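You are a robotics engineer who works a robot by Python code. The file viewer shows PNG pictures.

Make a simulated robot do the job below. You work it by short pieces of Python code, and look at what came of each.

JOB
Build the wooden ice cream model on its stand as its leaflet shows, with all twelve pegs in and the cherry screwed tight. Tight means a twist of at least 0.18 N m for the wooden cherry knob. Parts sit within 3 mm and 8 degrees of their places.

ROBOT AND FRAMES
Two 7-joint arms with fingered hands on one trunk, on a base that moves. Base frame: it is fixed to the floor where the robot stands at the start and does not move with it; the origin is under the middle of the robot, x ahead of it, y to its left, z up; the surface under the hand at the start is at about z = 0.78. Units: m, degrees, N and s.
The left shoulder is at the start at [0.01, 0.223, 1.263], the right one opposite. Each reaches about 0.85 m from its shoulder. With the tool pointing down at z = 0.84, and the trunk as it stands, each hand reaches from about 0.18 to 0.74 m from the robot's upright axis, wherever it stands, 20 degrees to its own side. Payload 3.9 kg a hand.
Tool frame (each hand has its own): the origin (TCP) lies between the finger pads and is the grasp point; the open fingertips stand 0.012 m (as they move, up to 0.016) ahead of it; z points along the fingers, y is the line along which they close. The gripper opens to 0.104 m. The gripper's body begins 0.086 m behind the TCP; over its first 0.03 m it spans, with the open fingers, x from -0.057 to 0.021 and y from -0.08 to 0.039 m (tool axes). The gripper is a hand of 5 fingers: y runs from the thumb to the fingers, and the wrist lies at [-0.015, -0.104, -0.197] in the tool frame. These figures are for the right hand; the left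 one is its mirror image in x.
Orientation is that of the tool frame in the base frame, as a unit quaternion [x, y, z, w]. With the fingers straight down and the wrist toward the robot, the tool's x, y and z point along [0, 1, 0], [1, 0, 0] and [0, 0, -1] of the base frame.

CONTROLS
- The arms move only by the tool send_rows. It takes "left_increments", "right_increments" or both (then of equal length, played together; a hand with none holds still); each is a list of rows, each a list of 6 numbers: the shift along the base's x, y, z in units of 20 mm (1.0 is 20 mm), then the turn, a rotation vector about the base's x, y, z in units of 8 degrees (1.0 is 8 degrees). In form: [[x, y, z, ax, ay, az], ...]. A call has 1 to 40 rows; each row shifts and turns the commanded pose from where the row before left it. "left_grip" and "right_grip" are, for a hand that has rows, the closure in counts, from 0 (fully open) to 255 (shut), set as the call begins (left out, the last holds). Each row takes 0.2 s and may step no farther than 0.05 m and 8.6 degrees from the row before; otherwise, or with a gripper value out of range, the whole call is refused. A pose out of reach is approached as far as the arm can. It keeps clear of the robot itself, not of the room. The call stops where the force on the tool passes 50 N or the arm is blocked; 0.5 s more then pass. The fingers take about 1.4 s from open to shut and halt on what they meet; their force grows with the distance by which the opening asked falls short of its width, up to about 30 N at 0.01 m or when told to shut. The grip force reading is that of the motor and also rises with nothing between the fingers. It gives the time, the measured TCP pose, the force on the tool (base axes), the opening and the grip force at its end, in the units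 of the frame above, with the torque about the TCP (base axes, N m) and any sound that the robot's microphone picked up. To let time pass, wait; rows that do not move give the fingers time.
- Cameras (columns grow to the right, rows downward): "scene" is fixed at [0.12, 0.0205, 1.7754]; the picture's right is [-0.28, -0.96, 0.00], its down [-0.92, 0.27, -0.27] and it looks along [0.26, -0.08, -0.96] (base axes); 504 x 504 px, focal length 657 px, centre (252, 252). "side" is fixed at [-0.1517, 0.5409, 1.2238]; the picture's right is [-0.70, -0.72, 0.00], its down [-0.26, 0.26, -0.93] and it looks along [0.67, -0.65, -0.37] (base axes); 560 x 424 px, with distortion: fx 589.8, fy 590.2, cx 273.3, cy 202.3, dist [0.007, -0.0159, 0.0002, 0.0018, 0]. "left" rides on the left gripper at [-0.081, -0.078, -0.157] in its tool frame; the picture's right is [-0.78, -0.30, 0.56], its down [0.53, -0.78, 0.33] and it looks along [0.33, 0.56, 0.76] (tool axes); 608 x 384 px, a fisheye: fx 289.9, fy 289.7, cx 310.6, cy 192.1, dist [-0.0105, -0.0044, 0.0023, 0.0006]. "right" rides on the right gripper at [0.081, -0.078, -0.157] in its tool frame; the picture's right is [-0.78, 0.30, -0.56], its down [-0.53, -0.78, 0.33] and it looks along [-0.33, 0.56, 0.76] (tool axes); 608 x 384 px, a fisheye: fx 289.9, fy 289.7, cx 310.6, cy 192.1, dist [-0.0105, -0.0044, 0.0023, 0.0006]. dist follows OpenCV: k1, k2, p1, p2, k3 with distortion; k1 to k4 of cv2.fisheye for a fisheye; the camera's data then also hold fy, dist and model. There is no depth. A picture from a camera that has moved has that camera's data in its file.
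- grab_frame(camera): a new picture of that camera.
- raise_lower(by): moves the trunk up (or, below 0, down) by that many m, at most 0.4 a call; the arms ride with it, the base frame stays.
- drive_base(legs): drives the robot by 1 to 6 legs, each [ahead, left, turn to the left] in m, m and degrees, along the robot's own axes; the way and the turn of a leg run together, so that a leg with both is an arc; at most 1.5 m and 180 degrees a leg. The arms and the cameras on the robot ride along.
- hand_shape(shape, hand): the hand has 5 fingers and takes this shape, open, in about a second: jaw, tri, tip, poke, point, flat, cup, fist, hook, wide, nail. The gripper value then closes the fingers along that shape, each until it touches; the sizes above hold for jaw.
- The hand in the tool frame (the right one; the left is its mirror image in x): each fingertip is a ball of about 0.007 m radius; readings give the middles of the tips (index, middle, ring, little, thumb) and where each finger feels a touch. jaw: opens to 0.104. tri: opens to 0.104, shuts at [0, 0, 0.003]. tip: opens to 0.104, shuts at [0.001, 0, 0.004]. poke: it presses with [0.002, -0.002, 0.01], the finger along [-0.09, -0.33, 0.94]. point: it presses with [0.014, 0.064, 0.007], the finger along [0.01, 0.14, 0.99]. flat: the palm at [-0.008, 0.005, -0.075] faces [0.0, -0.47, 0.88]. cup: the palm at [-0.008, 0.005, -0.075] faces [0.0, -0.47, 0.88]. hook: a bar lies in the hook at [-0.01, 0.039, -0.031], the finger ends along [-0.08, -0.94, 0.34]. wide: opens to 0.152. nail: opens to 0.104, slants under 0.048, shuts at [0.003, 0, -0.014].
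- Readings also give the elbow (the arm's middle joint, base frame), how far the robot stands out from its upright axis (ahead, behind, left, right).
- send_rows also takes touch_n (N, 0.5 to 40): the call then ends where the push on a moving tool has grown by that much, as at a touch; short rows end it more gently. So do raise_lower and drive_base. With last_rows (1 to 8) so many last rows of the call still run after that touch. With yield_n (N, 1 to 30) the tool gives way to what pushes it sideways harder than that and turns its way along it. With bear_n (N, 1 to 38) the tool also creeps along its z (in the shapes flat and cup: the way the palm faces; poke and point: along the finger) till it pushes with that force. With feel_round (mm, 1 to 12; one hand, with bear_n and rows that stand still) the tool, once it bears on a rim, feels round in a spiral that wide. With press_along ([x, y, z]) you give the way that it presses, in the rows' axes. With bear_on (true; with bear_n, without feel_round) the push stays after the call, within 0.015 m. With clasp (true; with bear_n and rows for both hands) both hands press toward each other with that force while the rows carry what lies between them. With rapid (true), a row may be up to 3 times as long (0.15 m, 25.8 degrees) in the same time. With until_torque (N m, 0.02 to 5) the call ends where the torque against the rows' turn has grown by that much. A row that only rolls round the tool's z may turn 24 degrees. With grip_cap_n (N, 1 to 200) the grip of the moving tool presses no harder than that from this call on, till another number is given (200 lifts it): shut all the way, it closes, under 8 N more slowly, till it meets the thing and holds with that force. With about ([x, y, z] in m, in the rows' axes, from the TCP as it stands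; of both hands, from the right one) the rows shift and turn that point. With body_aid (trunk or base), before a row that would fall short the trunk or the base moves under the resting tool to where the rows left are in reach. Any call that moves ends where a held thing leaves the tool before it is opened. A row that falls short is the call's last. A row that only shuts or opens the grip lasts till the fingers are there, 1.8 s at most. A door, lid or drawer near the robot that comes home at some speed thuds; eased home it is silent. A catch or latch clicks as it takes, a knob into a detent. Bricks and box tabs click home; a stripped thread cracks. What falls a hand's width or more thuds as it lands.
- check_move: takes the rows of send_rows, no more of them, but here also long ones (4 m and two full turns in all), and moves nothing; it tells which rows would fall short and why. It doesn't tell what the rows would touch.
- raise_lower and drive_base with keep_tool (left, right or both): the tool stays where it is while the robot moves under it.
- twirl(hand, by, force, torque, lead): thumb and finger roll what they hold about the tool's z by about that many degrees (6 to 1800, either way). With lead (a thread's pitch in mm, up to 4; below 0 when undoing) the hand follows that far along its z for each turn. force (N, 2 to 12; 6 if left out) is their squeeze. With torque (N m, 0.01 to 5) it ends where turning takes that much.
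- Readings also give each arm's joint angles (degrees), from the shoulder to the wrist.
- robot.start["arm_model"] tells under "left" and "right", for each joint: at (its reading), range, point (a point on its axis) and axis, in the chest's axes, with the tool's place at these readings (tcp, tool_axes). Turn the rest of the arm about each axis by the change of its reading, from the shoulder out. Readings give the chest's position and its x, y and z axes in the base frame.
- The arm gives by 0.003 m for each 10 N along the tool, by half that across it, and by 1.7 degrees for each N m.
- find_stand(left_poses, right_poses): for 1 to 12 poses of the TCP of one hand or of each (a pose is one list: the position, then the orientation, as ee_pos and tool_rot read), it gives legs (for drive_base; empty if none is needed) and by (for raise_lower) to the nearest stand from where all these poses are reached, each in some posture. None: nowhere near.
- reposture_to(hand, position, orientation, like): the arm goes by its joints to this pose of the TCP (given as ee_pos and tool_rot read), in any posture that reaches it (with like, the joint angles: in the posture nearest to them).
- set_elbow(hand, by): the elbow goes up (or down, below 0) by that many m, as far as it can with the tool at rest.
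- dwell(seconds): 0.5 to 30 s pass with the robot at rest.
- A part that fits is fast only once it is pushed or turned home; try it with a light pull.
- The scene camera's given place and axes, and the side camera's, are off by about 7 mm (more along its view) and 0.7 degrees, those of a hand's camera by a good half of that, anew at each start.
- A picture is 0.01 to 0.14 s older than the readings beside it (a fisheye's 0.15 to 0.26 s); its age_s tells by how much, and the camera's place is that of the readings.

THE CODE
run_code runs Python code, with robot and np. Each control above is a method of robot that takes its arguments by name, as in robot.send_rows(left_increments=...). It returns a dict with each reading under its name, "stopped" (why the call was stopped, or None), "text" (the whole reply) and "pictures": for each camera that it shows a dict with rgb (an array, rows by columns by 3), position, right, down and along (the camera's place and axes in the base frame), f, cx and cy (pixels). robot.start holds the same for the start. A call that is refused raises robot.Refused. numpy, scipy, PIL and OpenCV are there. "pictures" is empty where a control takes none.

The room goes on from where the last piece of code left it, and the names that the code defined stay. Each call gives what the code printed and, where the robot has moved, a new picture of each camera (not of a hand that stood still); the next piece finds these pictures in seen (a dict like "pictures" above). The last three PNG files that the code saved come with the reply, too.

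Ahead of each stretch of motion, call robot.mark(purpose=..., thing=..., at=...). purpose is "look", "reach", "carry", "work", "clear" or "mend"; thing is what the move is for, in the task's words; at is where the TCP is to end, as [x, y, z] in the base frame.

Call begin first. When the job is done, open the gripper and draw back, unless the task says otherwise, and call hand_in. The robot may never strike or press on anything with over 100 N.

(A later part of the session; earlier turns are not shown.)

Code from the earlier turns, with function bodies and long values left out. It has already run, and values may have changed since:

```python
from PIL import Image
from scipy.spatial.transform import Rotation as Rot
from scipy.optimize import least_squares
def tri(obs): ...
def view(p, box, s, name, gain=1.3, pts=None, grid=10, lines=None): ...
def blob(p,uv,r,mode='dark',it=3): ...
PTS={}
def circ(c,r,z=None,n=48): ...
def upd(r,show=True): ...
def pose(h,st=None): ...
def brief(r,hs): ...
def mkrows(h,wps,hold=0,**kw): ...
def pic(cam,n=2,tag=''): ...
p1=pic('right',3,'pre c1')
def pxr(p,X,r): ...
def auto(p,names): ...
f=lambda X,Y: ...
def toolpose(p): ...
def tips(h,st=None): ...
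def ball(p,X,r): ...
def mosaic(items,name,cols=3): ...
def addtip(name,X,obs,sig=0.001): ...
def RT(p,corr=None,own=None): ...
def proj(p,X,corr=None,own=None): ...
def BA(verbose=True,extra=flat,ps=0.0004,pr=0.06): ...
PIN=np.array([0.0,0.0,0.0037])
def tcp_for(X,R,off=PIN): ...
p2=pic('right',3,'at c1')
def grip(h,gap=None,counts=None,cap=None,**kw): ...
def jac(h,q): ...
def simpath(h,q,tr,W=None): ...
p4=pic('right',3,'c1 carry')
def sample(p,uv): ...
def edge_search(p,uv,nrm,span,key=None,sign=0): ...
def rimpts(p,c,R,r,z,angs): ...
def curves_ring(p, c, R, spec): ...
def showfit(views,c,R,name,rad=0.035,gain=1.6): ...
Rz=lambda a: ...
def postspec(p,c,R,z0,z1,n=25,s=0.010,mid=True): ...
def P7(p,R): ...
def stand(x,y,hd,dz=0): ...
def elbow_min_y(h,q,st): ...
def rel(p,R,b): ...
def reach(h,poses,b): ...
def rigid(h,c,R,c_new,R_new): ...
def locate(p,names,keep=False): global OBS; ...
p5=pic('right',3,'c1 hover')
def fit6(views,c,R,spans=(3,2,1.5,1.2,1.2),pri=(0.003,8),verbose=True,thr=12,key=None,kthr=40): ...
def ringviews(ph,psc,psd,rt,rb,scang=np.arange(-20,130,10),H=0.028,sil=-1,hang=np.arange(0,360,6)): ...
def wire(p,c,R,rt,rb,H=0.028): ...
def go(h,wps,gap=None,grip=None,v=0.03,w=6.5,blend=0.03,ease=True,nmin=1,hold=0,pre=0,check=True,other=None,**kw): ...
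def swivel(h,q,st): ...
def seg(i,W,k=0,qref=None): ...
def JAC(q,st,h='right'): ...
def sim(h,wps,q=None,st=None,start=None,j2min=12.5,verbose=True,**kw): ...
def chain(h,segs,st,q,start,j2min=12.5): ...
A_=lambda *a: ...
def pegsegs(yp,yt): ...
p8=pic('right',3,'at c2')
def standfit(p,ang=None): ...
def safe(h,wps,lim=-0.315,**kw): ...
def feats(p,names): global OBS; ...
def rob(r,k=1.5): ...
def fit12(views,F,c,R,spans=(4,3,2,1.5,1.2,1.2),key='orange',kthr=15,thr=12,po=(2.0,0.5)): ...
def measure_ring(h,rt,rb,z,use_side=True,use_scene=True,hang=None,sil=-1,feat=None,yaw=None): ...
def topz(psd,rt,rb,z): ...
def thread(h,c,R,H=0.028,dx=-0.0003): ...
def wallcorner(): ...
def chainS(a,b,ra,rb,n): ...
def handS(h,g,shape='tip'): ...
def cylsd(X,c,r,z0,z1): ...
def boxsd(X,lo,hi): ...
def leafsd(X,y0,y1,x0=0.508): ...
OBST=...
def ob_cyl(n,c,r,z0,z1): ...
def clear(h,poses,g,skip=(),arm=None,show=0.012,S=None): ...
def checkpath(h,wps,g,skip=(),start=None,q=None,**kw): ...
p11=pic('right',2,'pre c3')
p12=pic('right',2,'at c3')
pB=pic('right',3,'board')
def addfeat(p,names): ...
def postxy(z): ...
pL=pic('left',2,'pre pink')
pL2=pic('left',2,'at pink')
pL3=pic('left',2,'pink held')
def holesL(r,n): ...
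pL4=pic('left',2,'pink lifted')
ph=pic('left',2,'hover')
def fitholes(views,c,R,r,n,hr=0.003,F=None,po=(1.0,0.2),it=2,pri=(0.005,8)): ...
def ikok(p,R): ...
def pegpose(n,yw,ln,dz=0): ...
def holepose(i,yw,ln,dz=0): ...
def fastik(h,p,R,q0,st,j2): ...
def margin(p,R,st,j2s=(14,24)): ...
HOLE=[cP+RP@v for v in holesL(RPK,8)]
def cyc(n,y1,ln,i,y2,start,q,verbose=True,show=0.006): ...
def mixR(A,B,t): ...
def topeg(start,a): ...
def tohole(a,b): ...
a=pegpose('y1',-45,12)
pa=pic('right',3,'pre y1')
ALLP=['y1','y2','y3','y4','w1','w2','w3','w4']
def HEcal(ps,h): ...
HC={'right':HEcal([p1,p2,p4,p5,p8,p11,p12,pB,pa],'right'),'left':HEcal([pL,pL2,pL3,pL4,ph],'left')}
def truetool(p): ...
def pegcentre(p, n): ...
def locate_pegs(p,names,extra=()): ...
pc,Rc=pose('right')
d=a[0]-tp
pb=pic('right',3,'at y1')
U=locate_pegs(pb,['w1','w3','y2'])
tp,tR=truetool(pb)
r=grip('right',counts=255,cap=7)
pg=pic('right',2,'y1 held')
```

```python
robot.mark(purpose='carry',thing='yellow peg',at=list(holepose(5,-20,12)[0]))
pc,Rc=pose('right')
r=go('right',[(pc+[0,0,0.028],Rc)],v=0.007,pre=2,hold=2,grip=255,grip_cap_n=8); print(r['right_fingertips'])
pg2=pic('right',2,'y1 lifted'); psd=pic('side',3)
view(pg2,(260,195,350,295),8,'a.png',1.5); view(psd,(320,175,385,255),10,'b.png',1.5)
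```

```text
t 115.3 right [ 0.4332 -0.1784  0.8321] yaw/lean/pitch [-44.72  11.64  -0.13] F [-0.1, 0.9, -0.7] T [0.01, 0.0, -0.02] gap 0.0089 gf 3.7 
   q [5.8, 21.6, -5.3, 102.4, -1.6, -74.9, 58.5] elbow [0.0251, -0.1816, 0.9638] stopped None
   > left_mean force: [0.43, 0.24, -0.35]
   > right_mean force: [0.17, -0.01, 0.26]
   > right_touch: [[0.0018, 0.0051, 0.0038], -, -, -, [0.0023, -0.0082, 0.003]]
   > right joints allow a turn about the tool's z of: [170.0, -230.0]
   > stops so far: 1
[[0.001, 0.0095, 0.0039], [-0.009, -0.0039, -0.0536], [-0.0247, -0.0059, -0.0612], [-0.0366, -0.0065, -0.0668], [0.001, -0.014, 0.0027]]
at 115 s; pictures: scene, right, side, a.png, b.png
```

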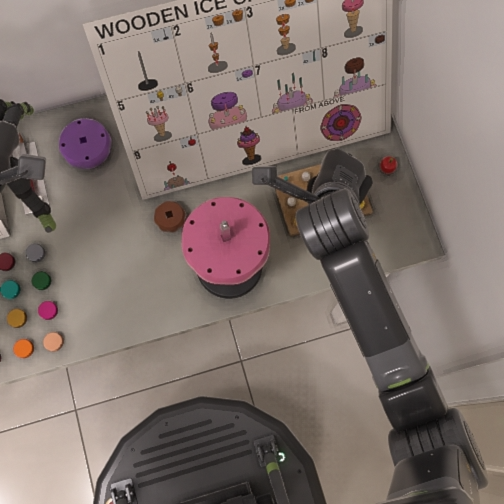

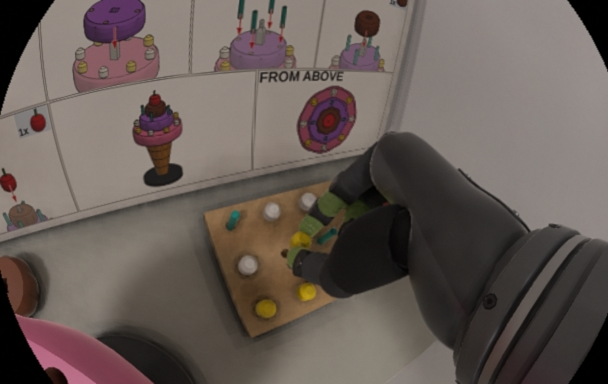

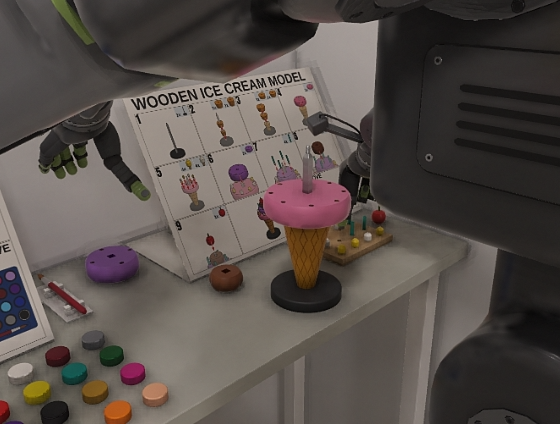

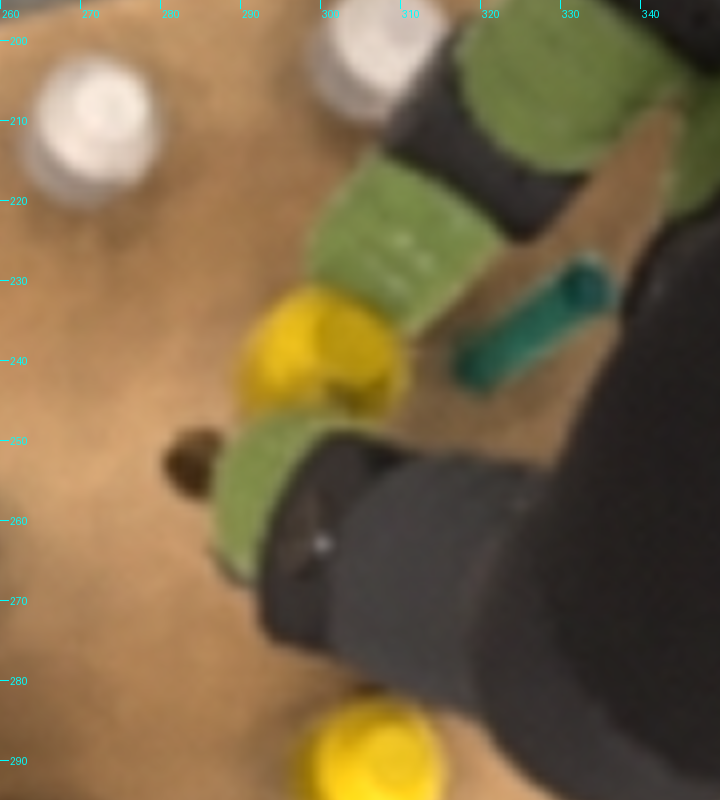

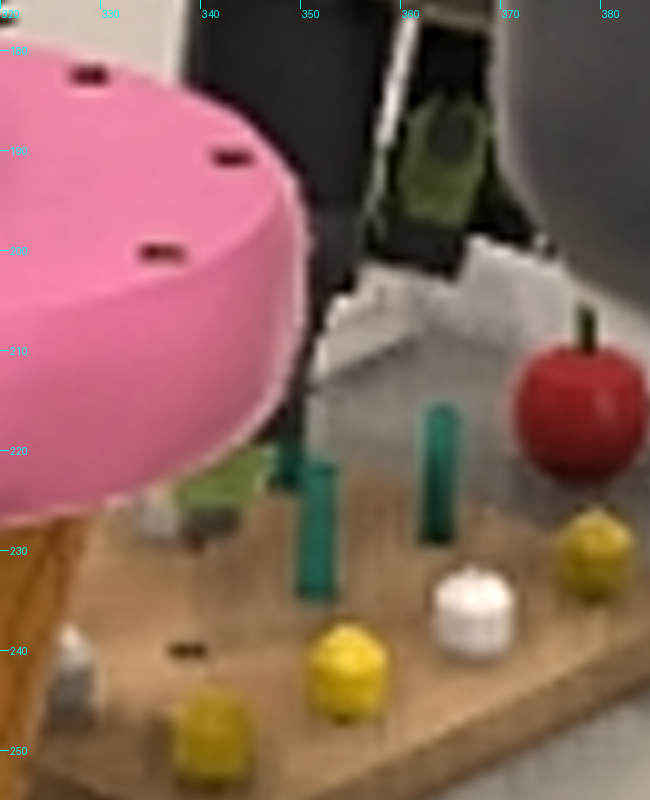

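```python
del OBST['y1']
b=holepose(5,-15,12,0.024); pc,Rc=pose('right')
wps=[(A_(pc[0],-0.15,0.93),mixR(Rc,b[1],0.4)),(b[0]+[0.005,-0.02,0.012],b[1]),b]
q,o=checkpath('right',wps,0.01); assert min(k[2] for k in o)>-0.315
r=go('right',wps,v=0.028,blend=0.015,hold=3)
ph=pic('right',3,'hover 5'); psd=pic('side',4); psc=pic('scene',2)
view(ph,(200,150,380,330),5.5,'a.png',1.4,pts=proj(ph,np.array(HOLE))); view(psd,(305,150,365,215),14,'b.png',1.3,pts=proj(psd,np.array(HOLE)))
```

```text
sim end q [  4.  28.  -9. 138.  17. -98.  46.] elbow [ 0.02  -0.214  0.976] | min elbow edge y -0.296 at x 0.03 min wrist y -0.143 limit margin [ 70  45 138   6 144  17 114]
   clear: ('g3', 21)
t 118.2 right [ 0.3344 -0.0556  0.9756] yaw/lean/pitch [-15.22  11.98  -0.2 ] F [1.4, -1.3, -0.5] T [0.0, 0.03, 0.04] gap 0.0103 gf 3.9 
   q [5.1, 27.2, -9.7, 138.6, 16.6, -98.6, 45.8] elbow [0.0222, -0.2107, 0.9728] stopped None
   > left_mean force: [-0.16, -0.28, 0.18]
   > right_mean force: [-0.14, 0.25, 0.32]
   > right_touch: [[0.0014, 0.005, 0.0033], -, -, -, [0.0015, -0.0079, 0.0029]]
   > right joints allow a turn about the tool's z of: [20.0, -250.0]
   > stops so far: 1
at 118 s; pictures: scene, right, side, a.png, b.png
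```

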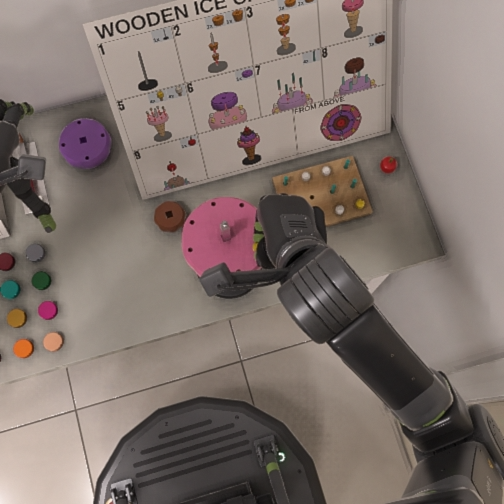

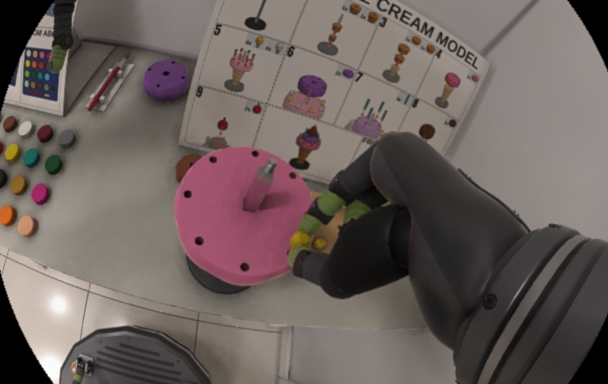

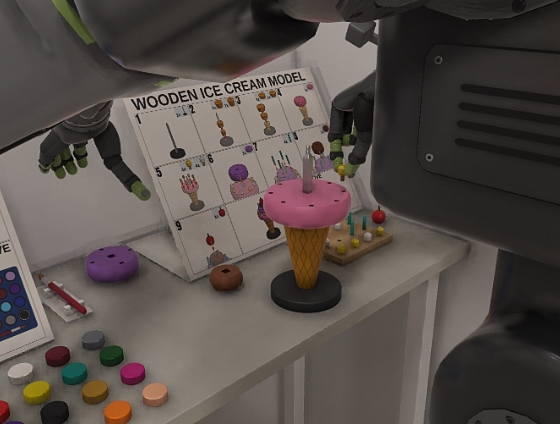

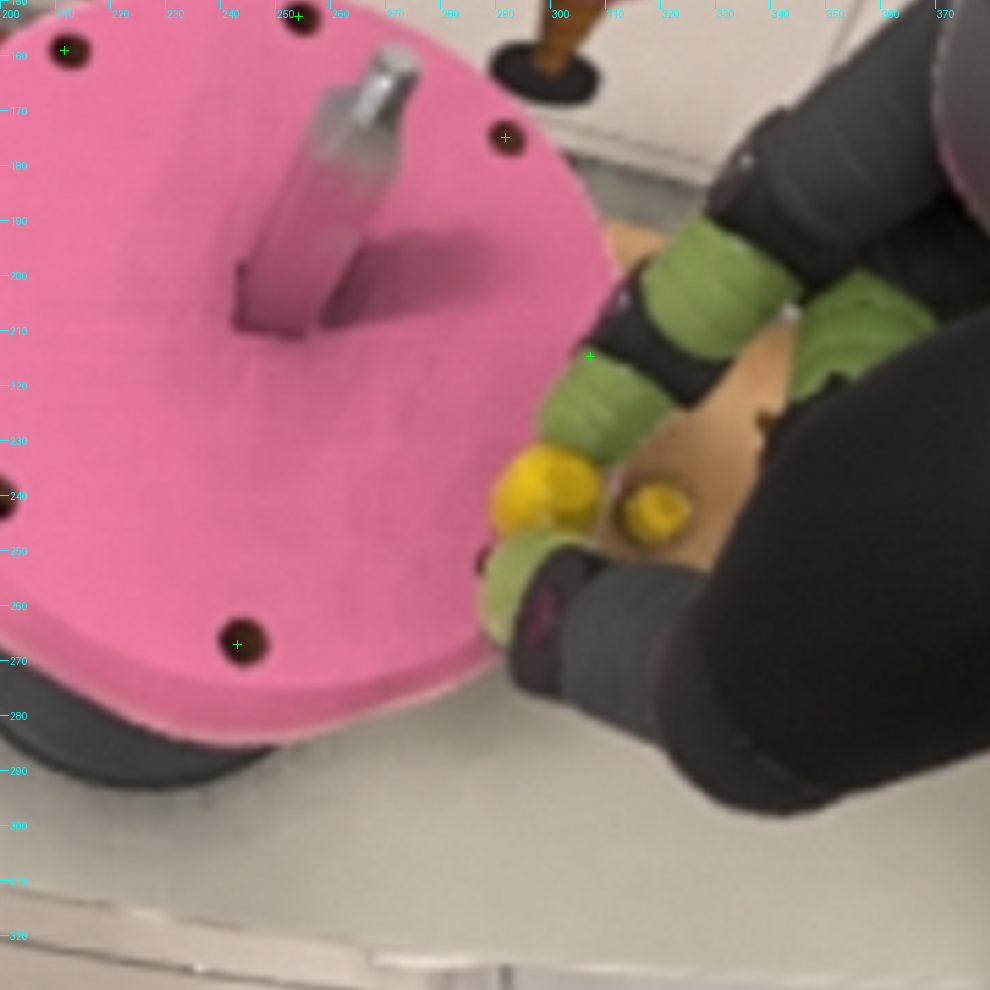

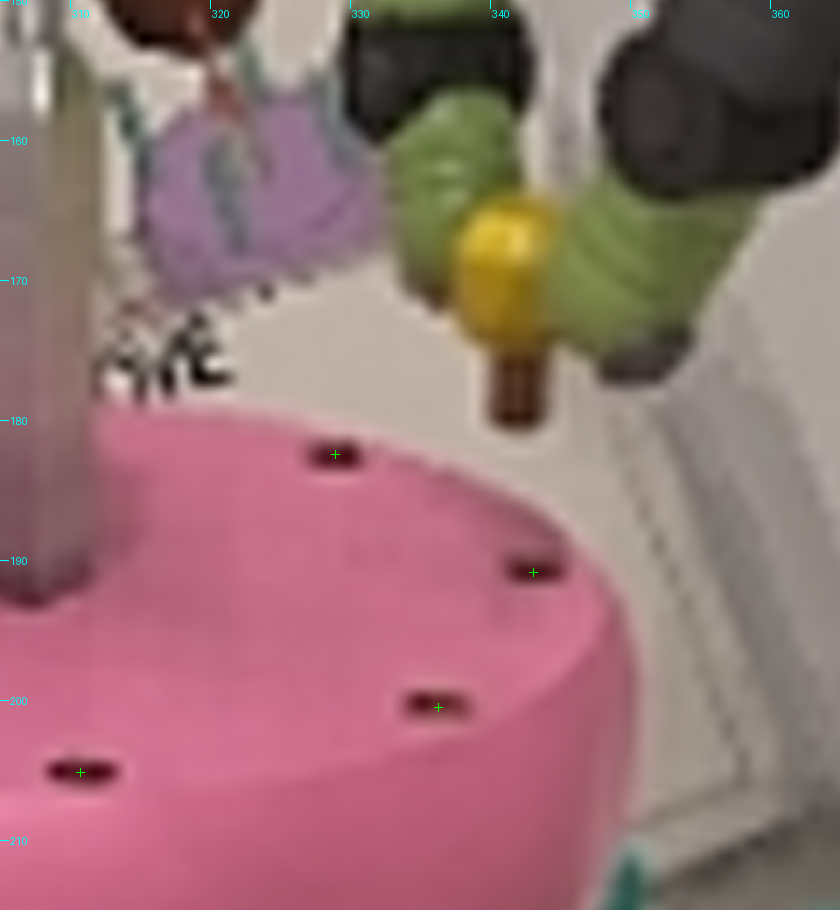

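```python
def locate_holes(p,ids,P_=None,hr=0.003):
    P_=HOLE if P_ is None else P_
    p['own']=np.zeros(6); X=np.array([P_[i] for i in ids]); po=np.array([0.0012]*3+[np.radians(0.2)]*3)
    for it in range(2):
        U=np.array([blob(p,proj(p,x)[0],pxr(p,x,hr)+(3 if it==0 else 1.5),'dark',it=5) for x in X])
        q=least_squares(lambda x:np.concatenate([rob(((proj(p,X,own=x)-U)/0.2).ravel(),2),x/po]),np.zeros(6),x_scale=0.001); p['own']=q.x
    print('own',np.round(q.x[:3]*1e3,1),np.round(np.degrees(q.x[3:]),2),dict(zip(ids,np.round(np.linalg.norm(proj(p,X)-U,axis=1),1).tolist())))
locate_holes(ph,[0,1,2,3,4,7])
# peg outline: origin at the underside of the head
PROF=[(0.0027,-0.0095),(0.0027,0),(0.0065,0),(0.0065,0.008),(0.0036,0.012)]
def pegwire(p,c,R,prof=None): return [proj(p,c+circ([0,0,z],r_,n=24)@R.T) for r_,z in (prof or PROF)]
Xh,e=tri([(ph,np.array((299.3,241.0))),(psd,np.array((342.1,169.6)))]); print('head',Xh,e,(Xh-HOLE[5])*1e3)
c=Xh-[0,0,0.005]
i1=view(ph,(280,220,320,260),15,None,1.4,lines=pegwire(ph,c,np.eye(3))+[proj(ph,circ(HOLE[5],0.003))],grid=5); i2=view(psd,(327,160,362,195),17,None,1.3,lines=pegwire(psd,c,np.eye(3))+[proj(psd,circ(HOLE[5],0.003))],grid=5)
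im=Image.new('RGB',(1200,600)); im.paste(i1,(0,0)); im.paste(i2,(600,0)); im.save('a.png')
i1=view(pb,(240,235,280,275),15,None,1.6,lines=pegwire(pb,PTS['w3']-[0,0,0.005],np.eye(3))[2:],grid=5); i2=view(p8,(285,150,325,190),15,None,1.3,lines=pegwire(p8,PTS['y2']-[0,0,0.005],np.eye(3))[2:],grid=5)
im=Image.new('RGB',(1200,600)); im.paste(i1,(0,0)); im.paste(i2,(600,0)); im.save('b.png')
print(truetool(ph)[0]+truetool(ph)[1]@PIN-Xh)
```

```text
own [-0.3  0.3 -1.4] [0.04 0.02 0.03] {0: 0.1, 1: 0.1, 2: 0.1, 3: 0.0, 4: 0.1, 7: 0.1}
head [ 0.3339 -0.0522  0.9709] [-0.0176 -0.0328  0.0727  0.0099] [-0.4396  4.2445 31.9276]
[ 0.0007 -0.0019  0.0013]
at 118 s; pictures: a.png, b.png
```

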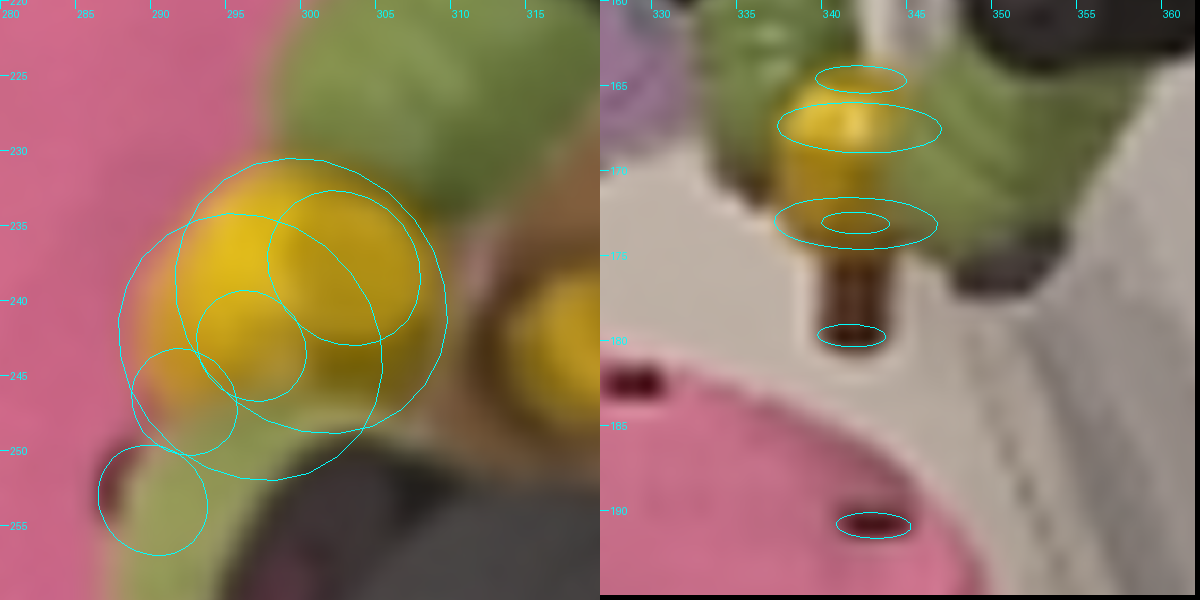

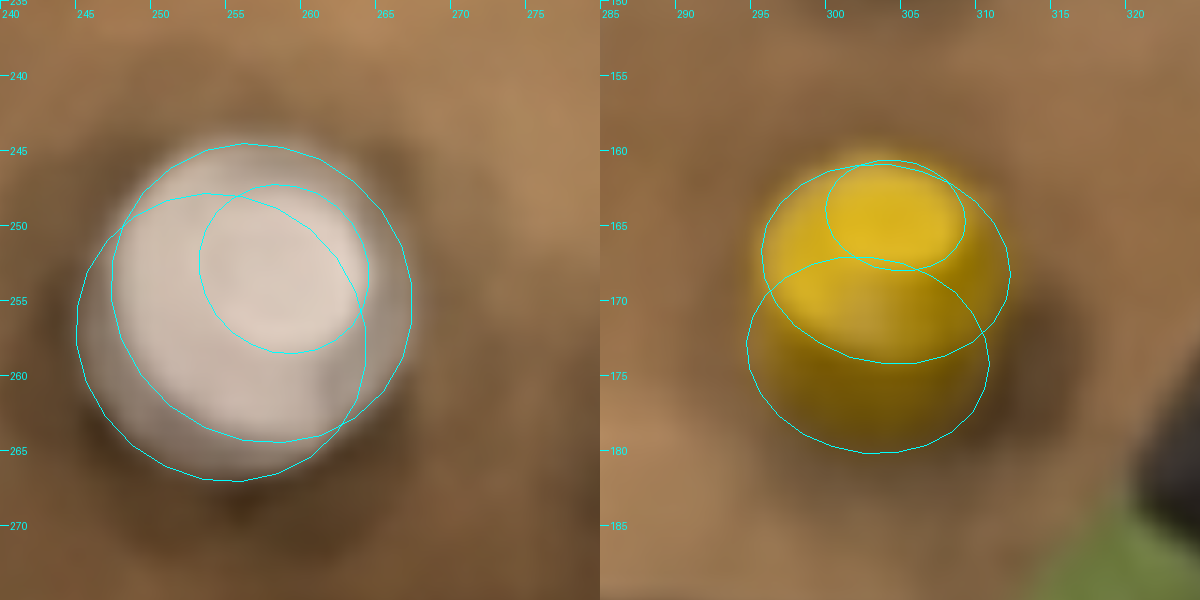

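```python
pc,Rc=pose('right'); d=np.array([0.0004,-0.004,-0.0144])
r=go('right',[(pc+d*[1,1,0.5],Rc),(pc+d,Rc)],v=0.005,blend=0.002,ease=False,hold=3)
ph=pic('right',3,'hover 5'); psd=pic('side',4); locate_holes(ph,[0,1,2,3,4,7])
def showpeg(ph,psd,c,R,Hh,name,prof=None,extra=None,gain=1.4):
    u=np.round(proj(ph,c)[0]); v=np.round(proj(psd,c)[0])
    i1=view(ph,(u[0]-20,u[1]-22,u[0]+20,u[1]+18),15,None,gain,lines=pegwire(ph,c,R,prof)+[proj(ph,circ(Hh,0.003))],grid=5); i2=view(psd,(v[0]-15,v[1]-15,v[0]+15,v[1]+15),20,None,1.3,lines=pegwire(psd,c,R,prof)+[proj(psd,circ(Hh,0.003))],grid=5)
    i3=view(ph,(u[0]-20,u[1]-22,u[0]+20,u[1]+18),15,None,gain,grid=5); i4=view(psd,(v[0]-15,v[1]-15,v[0]+15,v[1]+15),20,None,1.3,grid=5)
    im=Image.new('RGB',(1200,1200)); im.paste(i1,(0,0)); im.paste(i2,(600,0)); im.paste(i3,(0,600)); im.paste(i4,(600,600)); im.save(name)
showpeg(ph,psd,HOLE[5]+[0,0,0.0125],np.eye(3),HOLE[5],'a.png')
```

```text
t 119.8 right [ 0.335  -0.0589  0.9615] yaw/lean/pitch [-15.22  11.98  -0.2 ] F [0.8, -0.4, 0.0] T [-0.03, -0.01, 0.04] gap 0.0103 gf 4.1 
   q [2.7, 27.5, -9.4, 137.4, 16.0, -95.2, 45.3] elbow [0.009, -0.212, 0.9724] stopped None
   > left_mean force: [-0.12, -0.11, 0.21]
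   > right_mean force: [0.05, -0.02, 0.18]
   > right_touch: [[0.0016, 0.005, 0.0043], -, -, -, [0.0018, -0.0085, 0.0034]]
   > right joints allow a turn about the tool's z of: [30.0, -250.0]
   > stops so far: 1
own [-0.9  0.6 -1.8] [0.05 0.04 0.05] {0: 0.1, 1: 0.0, 2: 0.1, 3: 0.1, 4: 0.2, 7: 0.1}
at 120 s; pictures: scene, right, side, a.png
```

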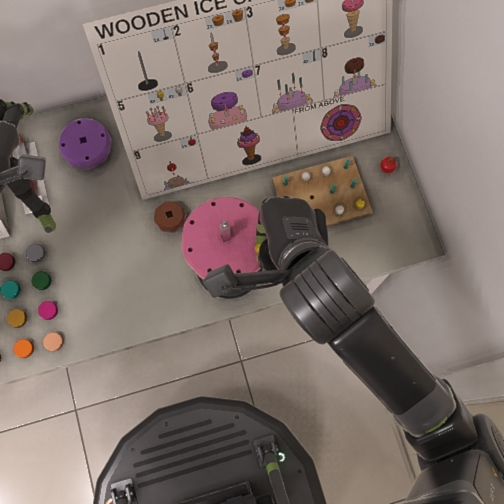

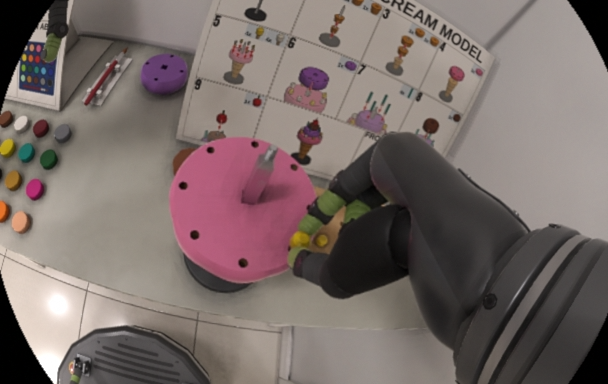

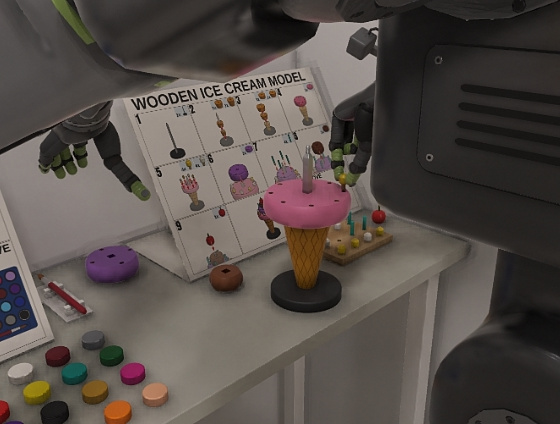

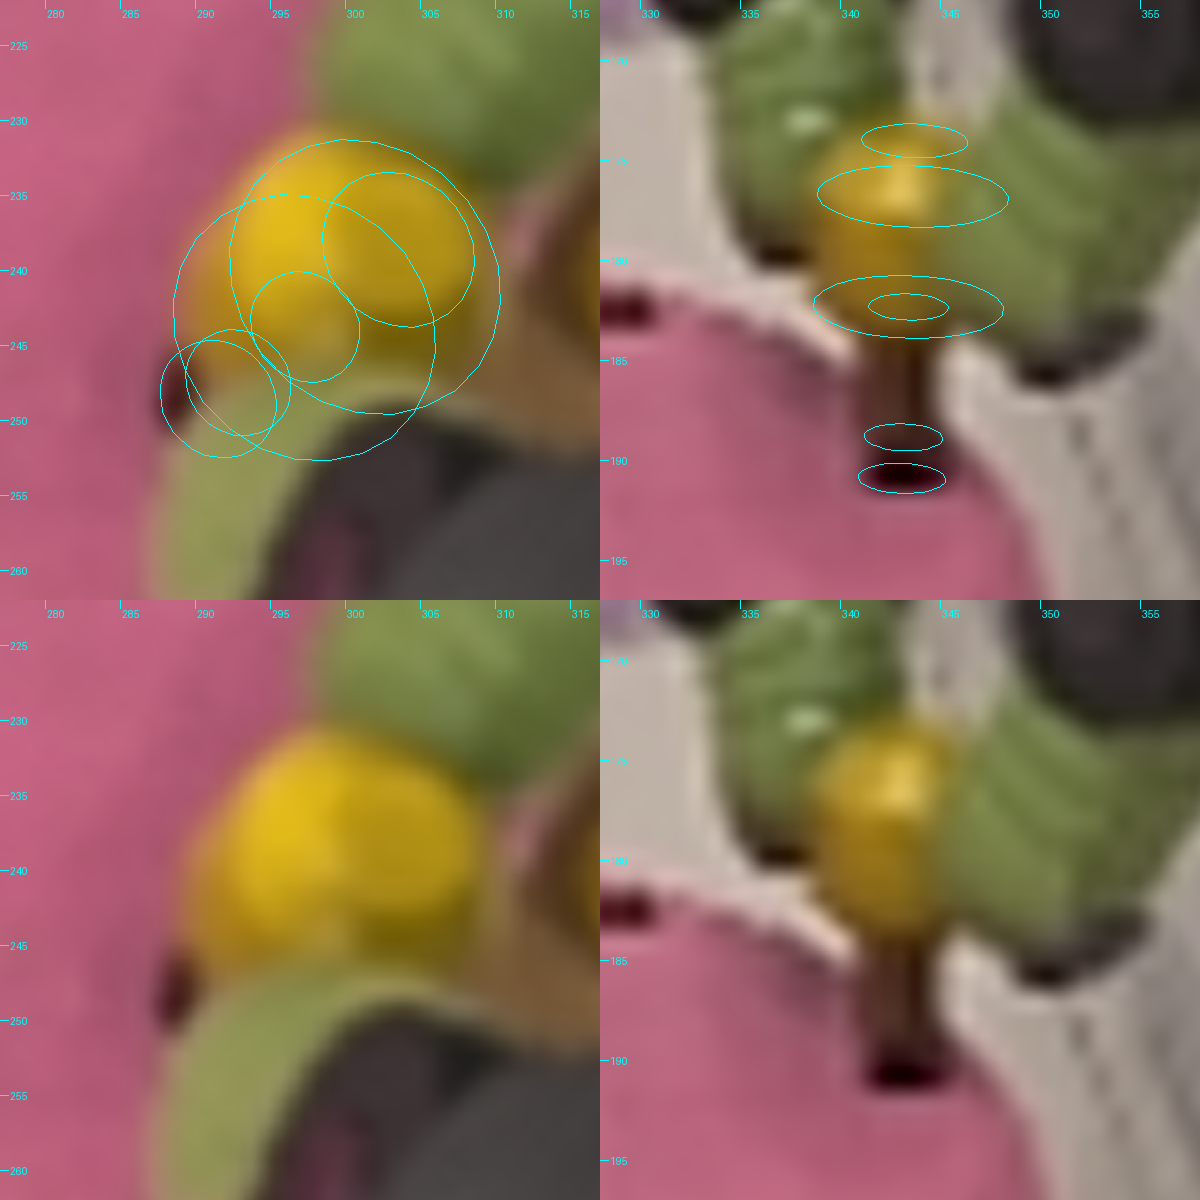

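```python
robot.mark(purpose='work',thing='yellow peg',at=list(holepose(5,-15,12)[0]))
pc,Rc=pose('right'); d=np.array([-0.0003,-0.0003,0]); zs=pc[2]
r=go('right',[(pc+d+[0,0,-0.002],Rc),(pc+d+[0,0,-0.0135],Rc)],v=0.002,blend=0.001,ease=False,touch_n=3,hold=3)
ph=pic('right',3,'in 5'); psd=pic('side',4); locate_holes(ph,[0,1,2,3,4,7]); print('went',pose('right')[0][2]-zs)
showpeg(ph,psd,HOLE[5]+[0,0,0.0],np.eye(3),HOLE[5],'a.png')
```

```text
t 121.8 right [ 0.3351 -0.0593  0.9509] yaw/lean/pitch [-15.22  11.98  -0.2 ] F [0.7, 0.6, 1.1] T [-0.01, 0.03, 0.02] gap 0.0112 gf 5.1 
   q [0.9, 27.5, -9.4, 136.5, 15.1, -92.7, 45.1] elbow [0.0039, -0.2119, 0.9714] stopped stopped in row 8 (right hand): the force on the tool changed by as much as was asked; the commanded pose now lies on the row's line, as far along as the tool got
   > right_touch: [[0.0008, 0.0054, 0.0047], -, -, -, [0.002, -0.0086, 0.0018]]
   > right joints allow a turn about the tool's z of: [30.0, -250.0]
   > stops so far: 1
   > stopped in row 8 (right hand): the force on the tool changed by as much as was asked; the commanded pose now lies on the row's line, as far along as the tool got
own [ 0.8  1.4 -0.2] [ 0.16  0.12 -0.38] {0: 0.2, 1: 0.0, 2: 0.3, 3: 0.2, 4: 0.1, 7: 0.1}
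went -0.010600000000000054
at 122 s; pictures: scene, right, side, a.png
```

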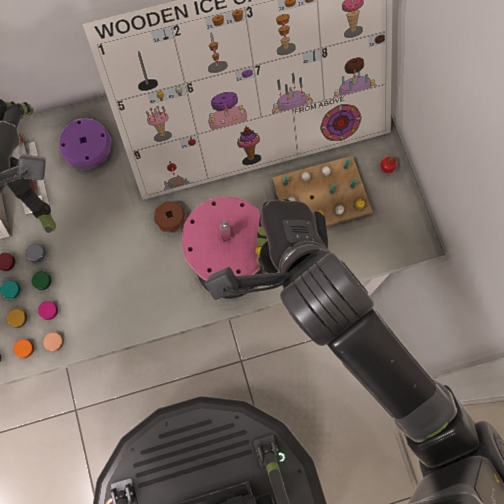

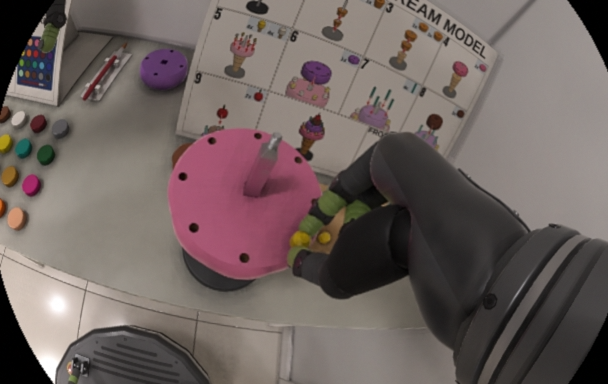

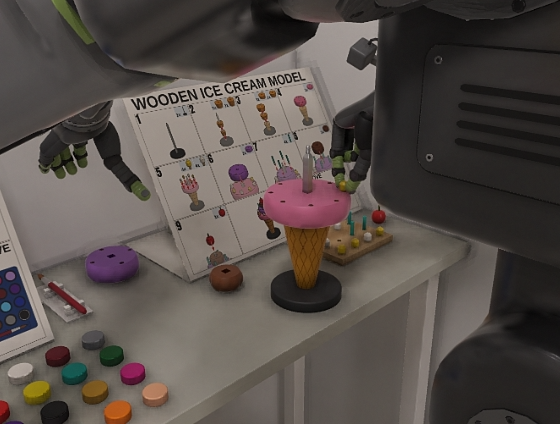

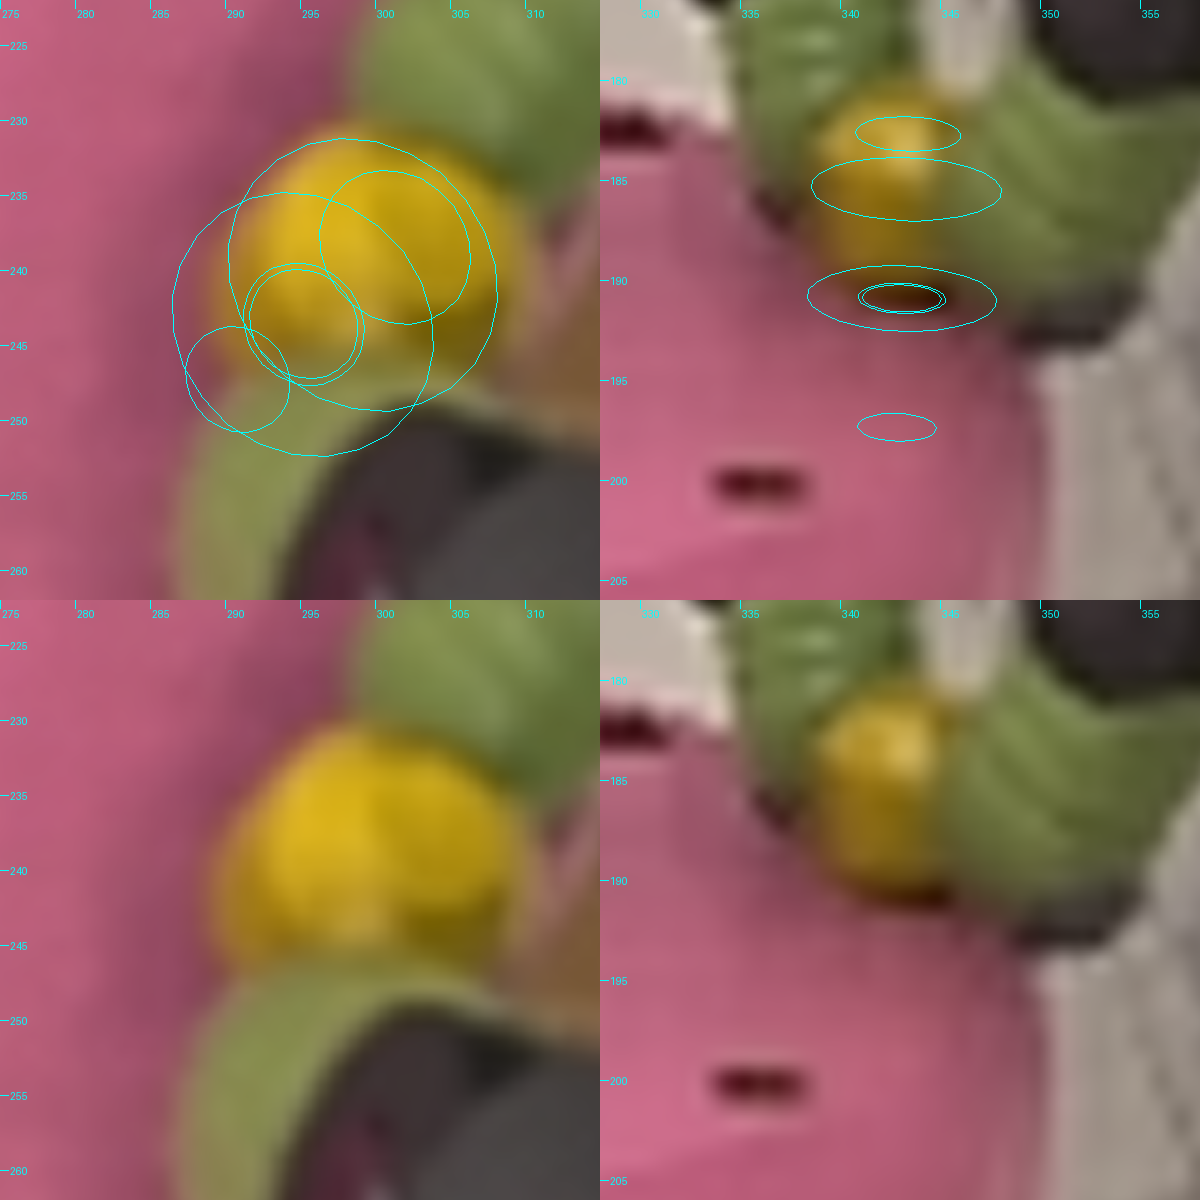

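```python
pc,Rc=pose('right'); zs=pc[2]
r=go('right',[(pc+[0,0,-0.005],Rc)],v=0.001,ease=False,touch_n=7,hold=3)
ph=pic('right',3,'in 5'); psd=pic('side',4); locate_holes(ph,[0,1,2,3,4,7]); print('went',pose('right')[0][2]-zs)
showpeg(ph,psd,HOLE[5]+[0,0,0.0],np.eye(3),HOLE[5],'a.png')
```

```text
t 123.9 right [ 0.3367 -0.0614  0.9503] yaw/lean/pitch [-15.25  12.1   -0.43] F [0.1, 0.1, 2.1] T [-0.02, 0.01, 0.03] gap 0.0101 gf 8.2 
   q [0.7, 27.6, -9.3, 136.3, 14.9, -92.1, 45.0] elbow [0.0007, -0.2136, 0.9758] stopped stopped in row 8 (right hand): the force on the tool changed by as much as was asked; the commanded pose now lies on the row's line, as far along as the tool got
   > left_mean force: [0.4, 0.01, 0.03]
   > right_mean force: [-0.53, -1.26, 6.6]
   > right_touch: [[0.0019, 0.0047, 0.0049], -, -, -, [0.0021, -0.0079, 0.003]]
   > right joints allow a turn about the tool's z of: [30.0, -250.0]
   > stops so far: 1
   > stopped in row 8 (right hand): the force on the tool changed by as much as was asked; the commanded pose now lies on the row's line, as far along as the tool got
own [-2.2  0.9 -0.8] [-0.2   0.21  0.18] {0: 0.2, 1: 0.3, 2: 0.3, 3: 0.4, 4: 0.8, 7: 0.4}
went -0.0005999999999999339
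at 124 s; pictures: scene, side, a.png
```

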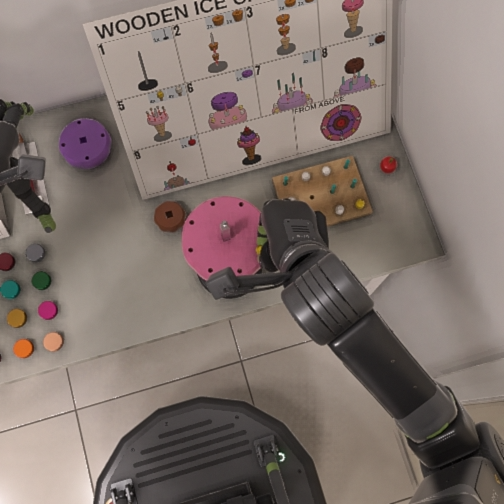

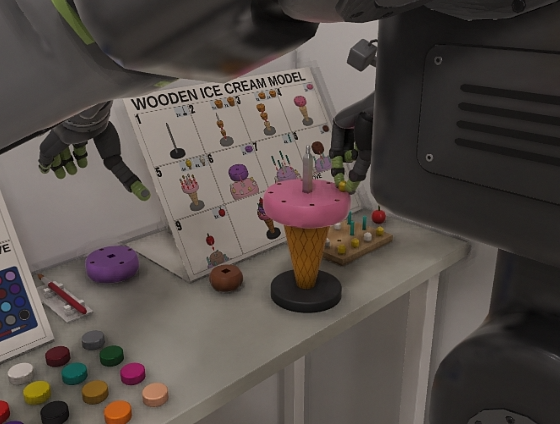

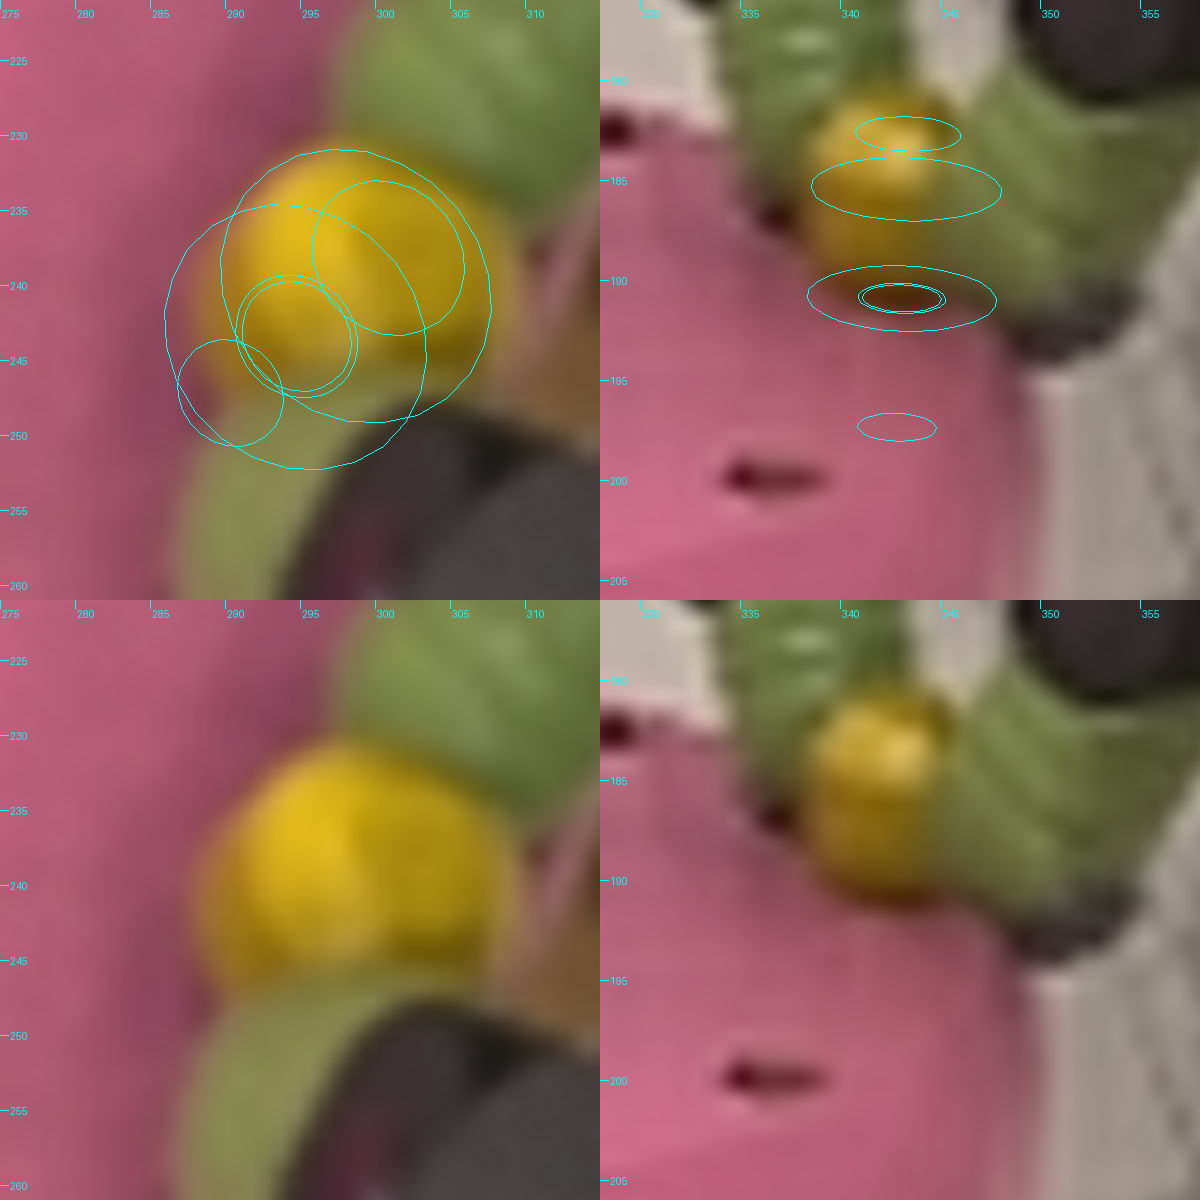

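```python
view(pa,(65,30,170,105),11,'a.png',1.7,grid=0)
view(pB,(15,185,105,255),12,'b.png',1.7,grid=0)
Xb,e=tri([(psc,blob(psc,(312.5,197.5),3.5)),(psd,np.array((338.8,240.0)))]); print('board hole',Xb,e)
view(psd,(330,225,390,260),19,'c.png',1.4,grid=5,lines=[l for n in ('y3','w4','y4') for l in pegwire(psd,PTS[n]-[0,0,0.005],np.eye(3))[2:]][3:])
```

```text
board hole [ 0.4359 -0.1752  0.7919] [-0.0219 -0.0177  0.0294  0.0058]
at 124 s; pictures: a.png, b.png, c.png
```

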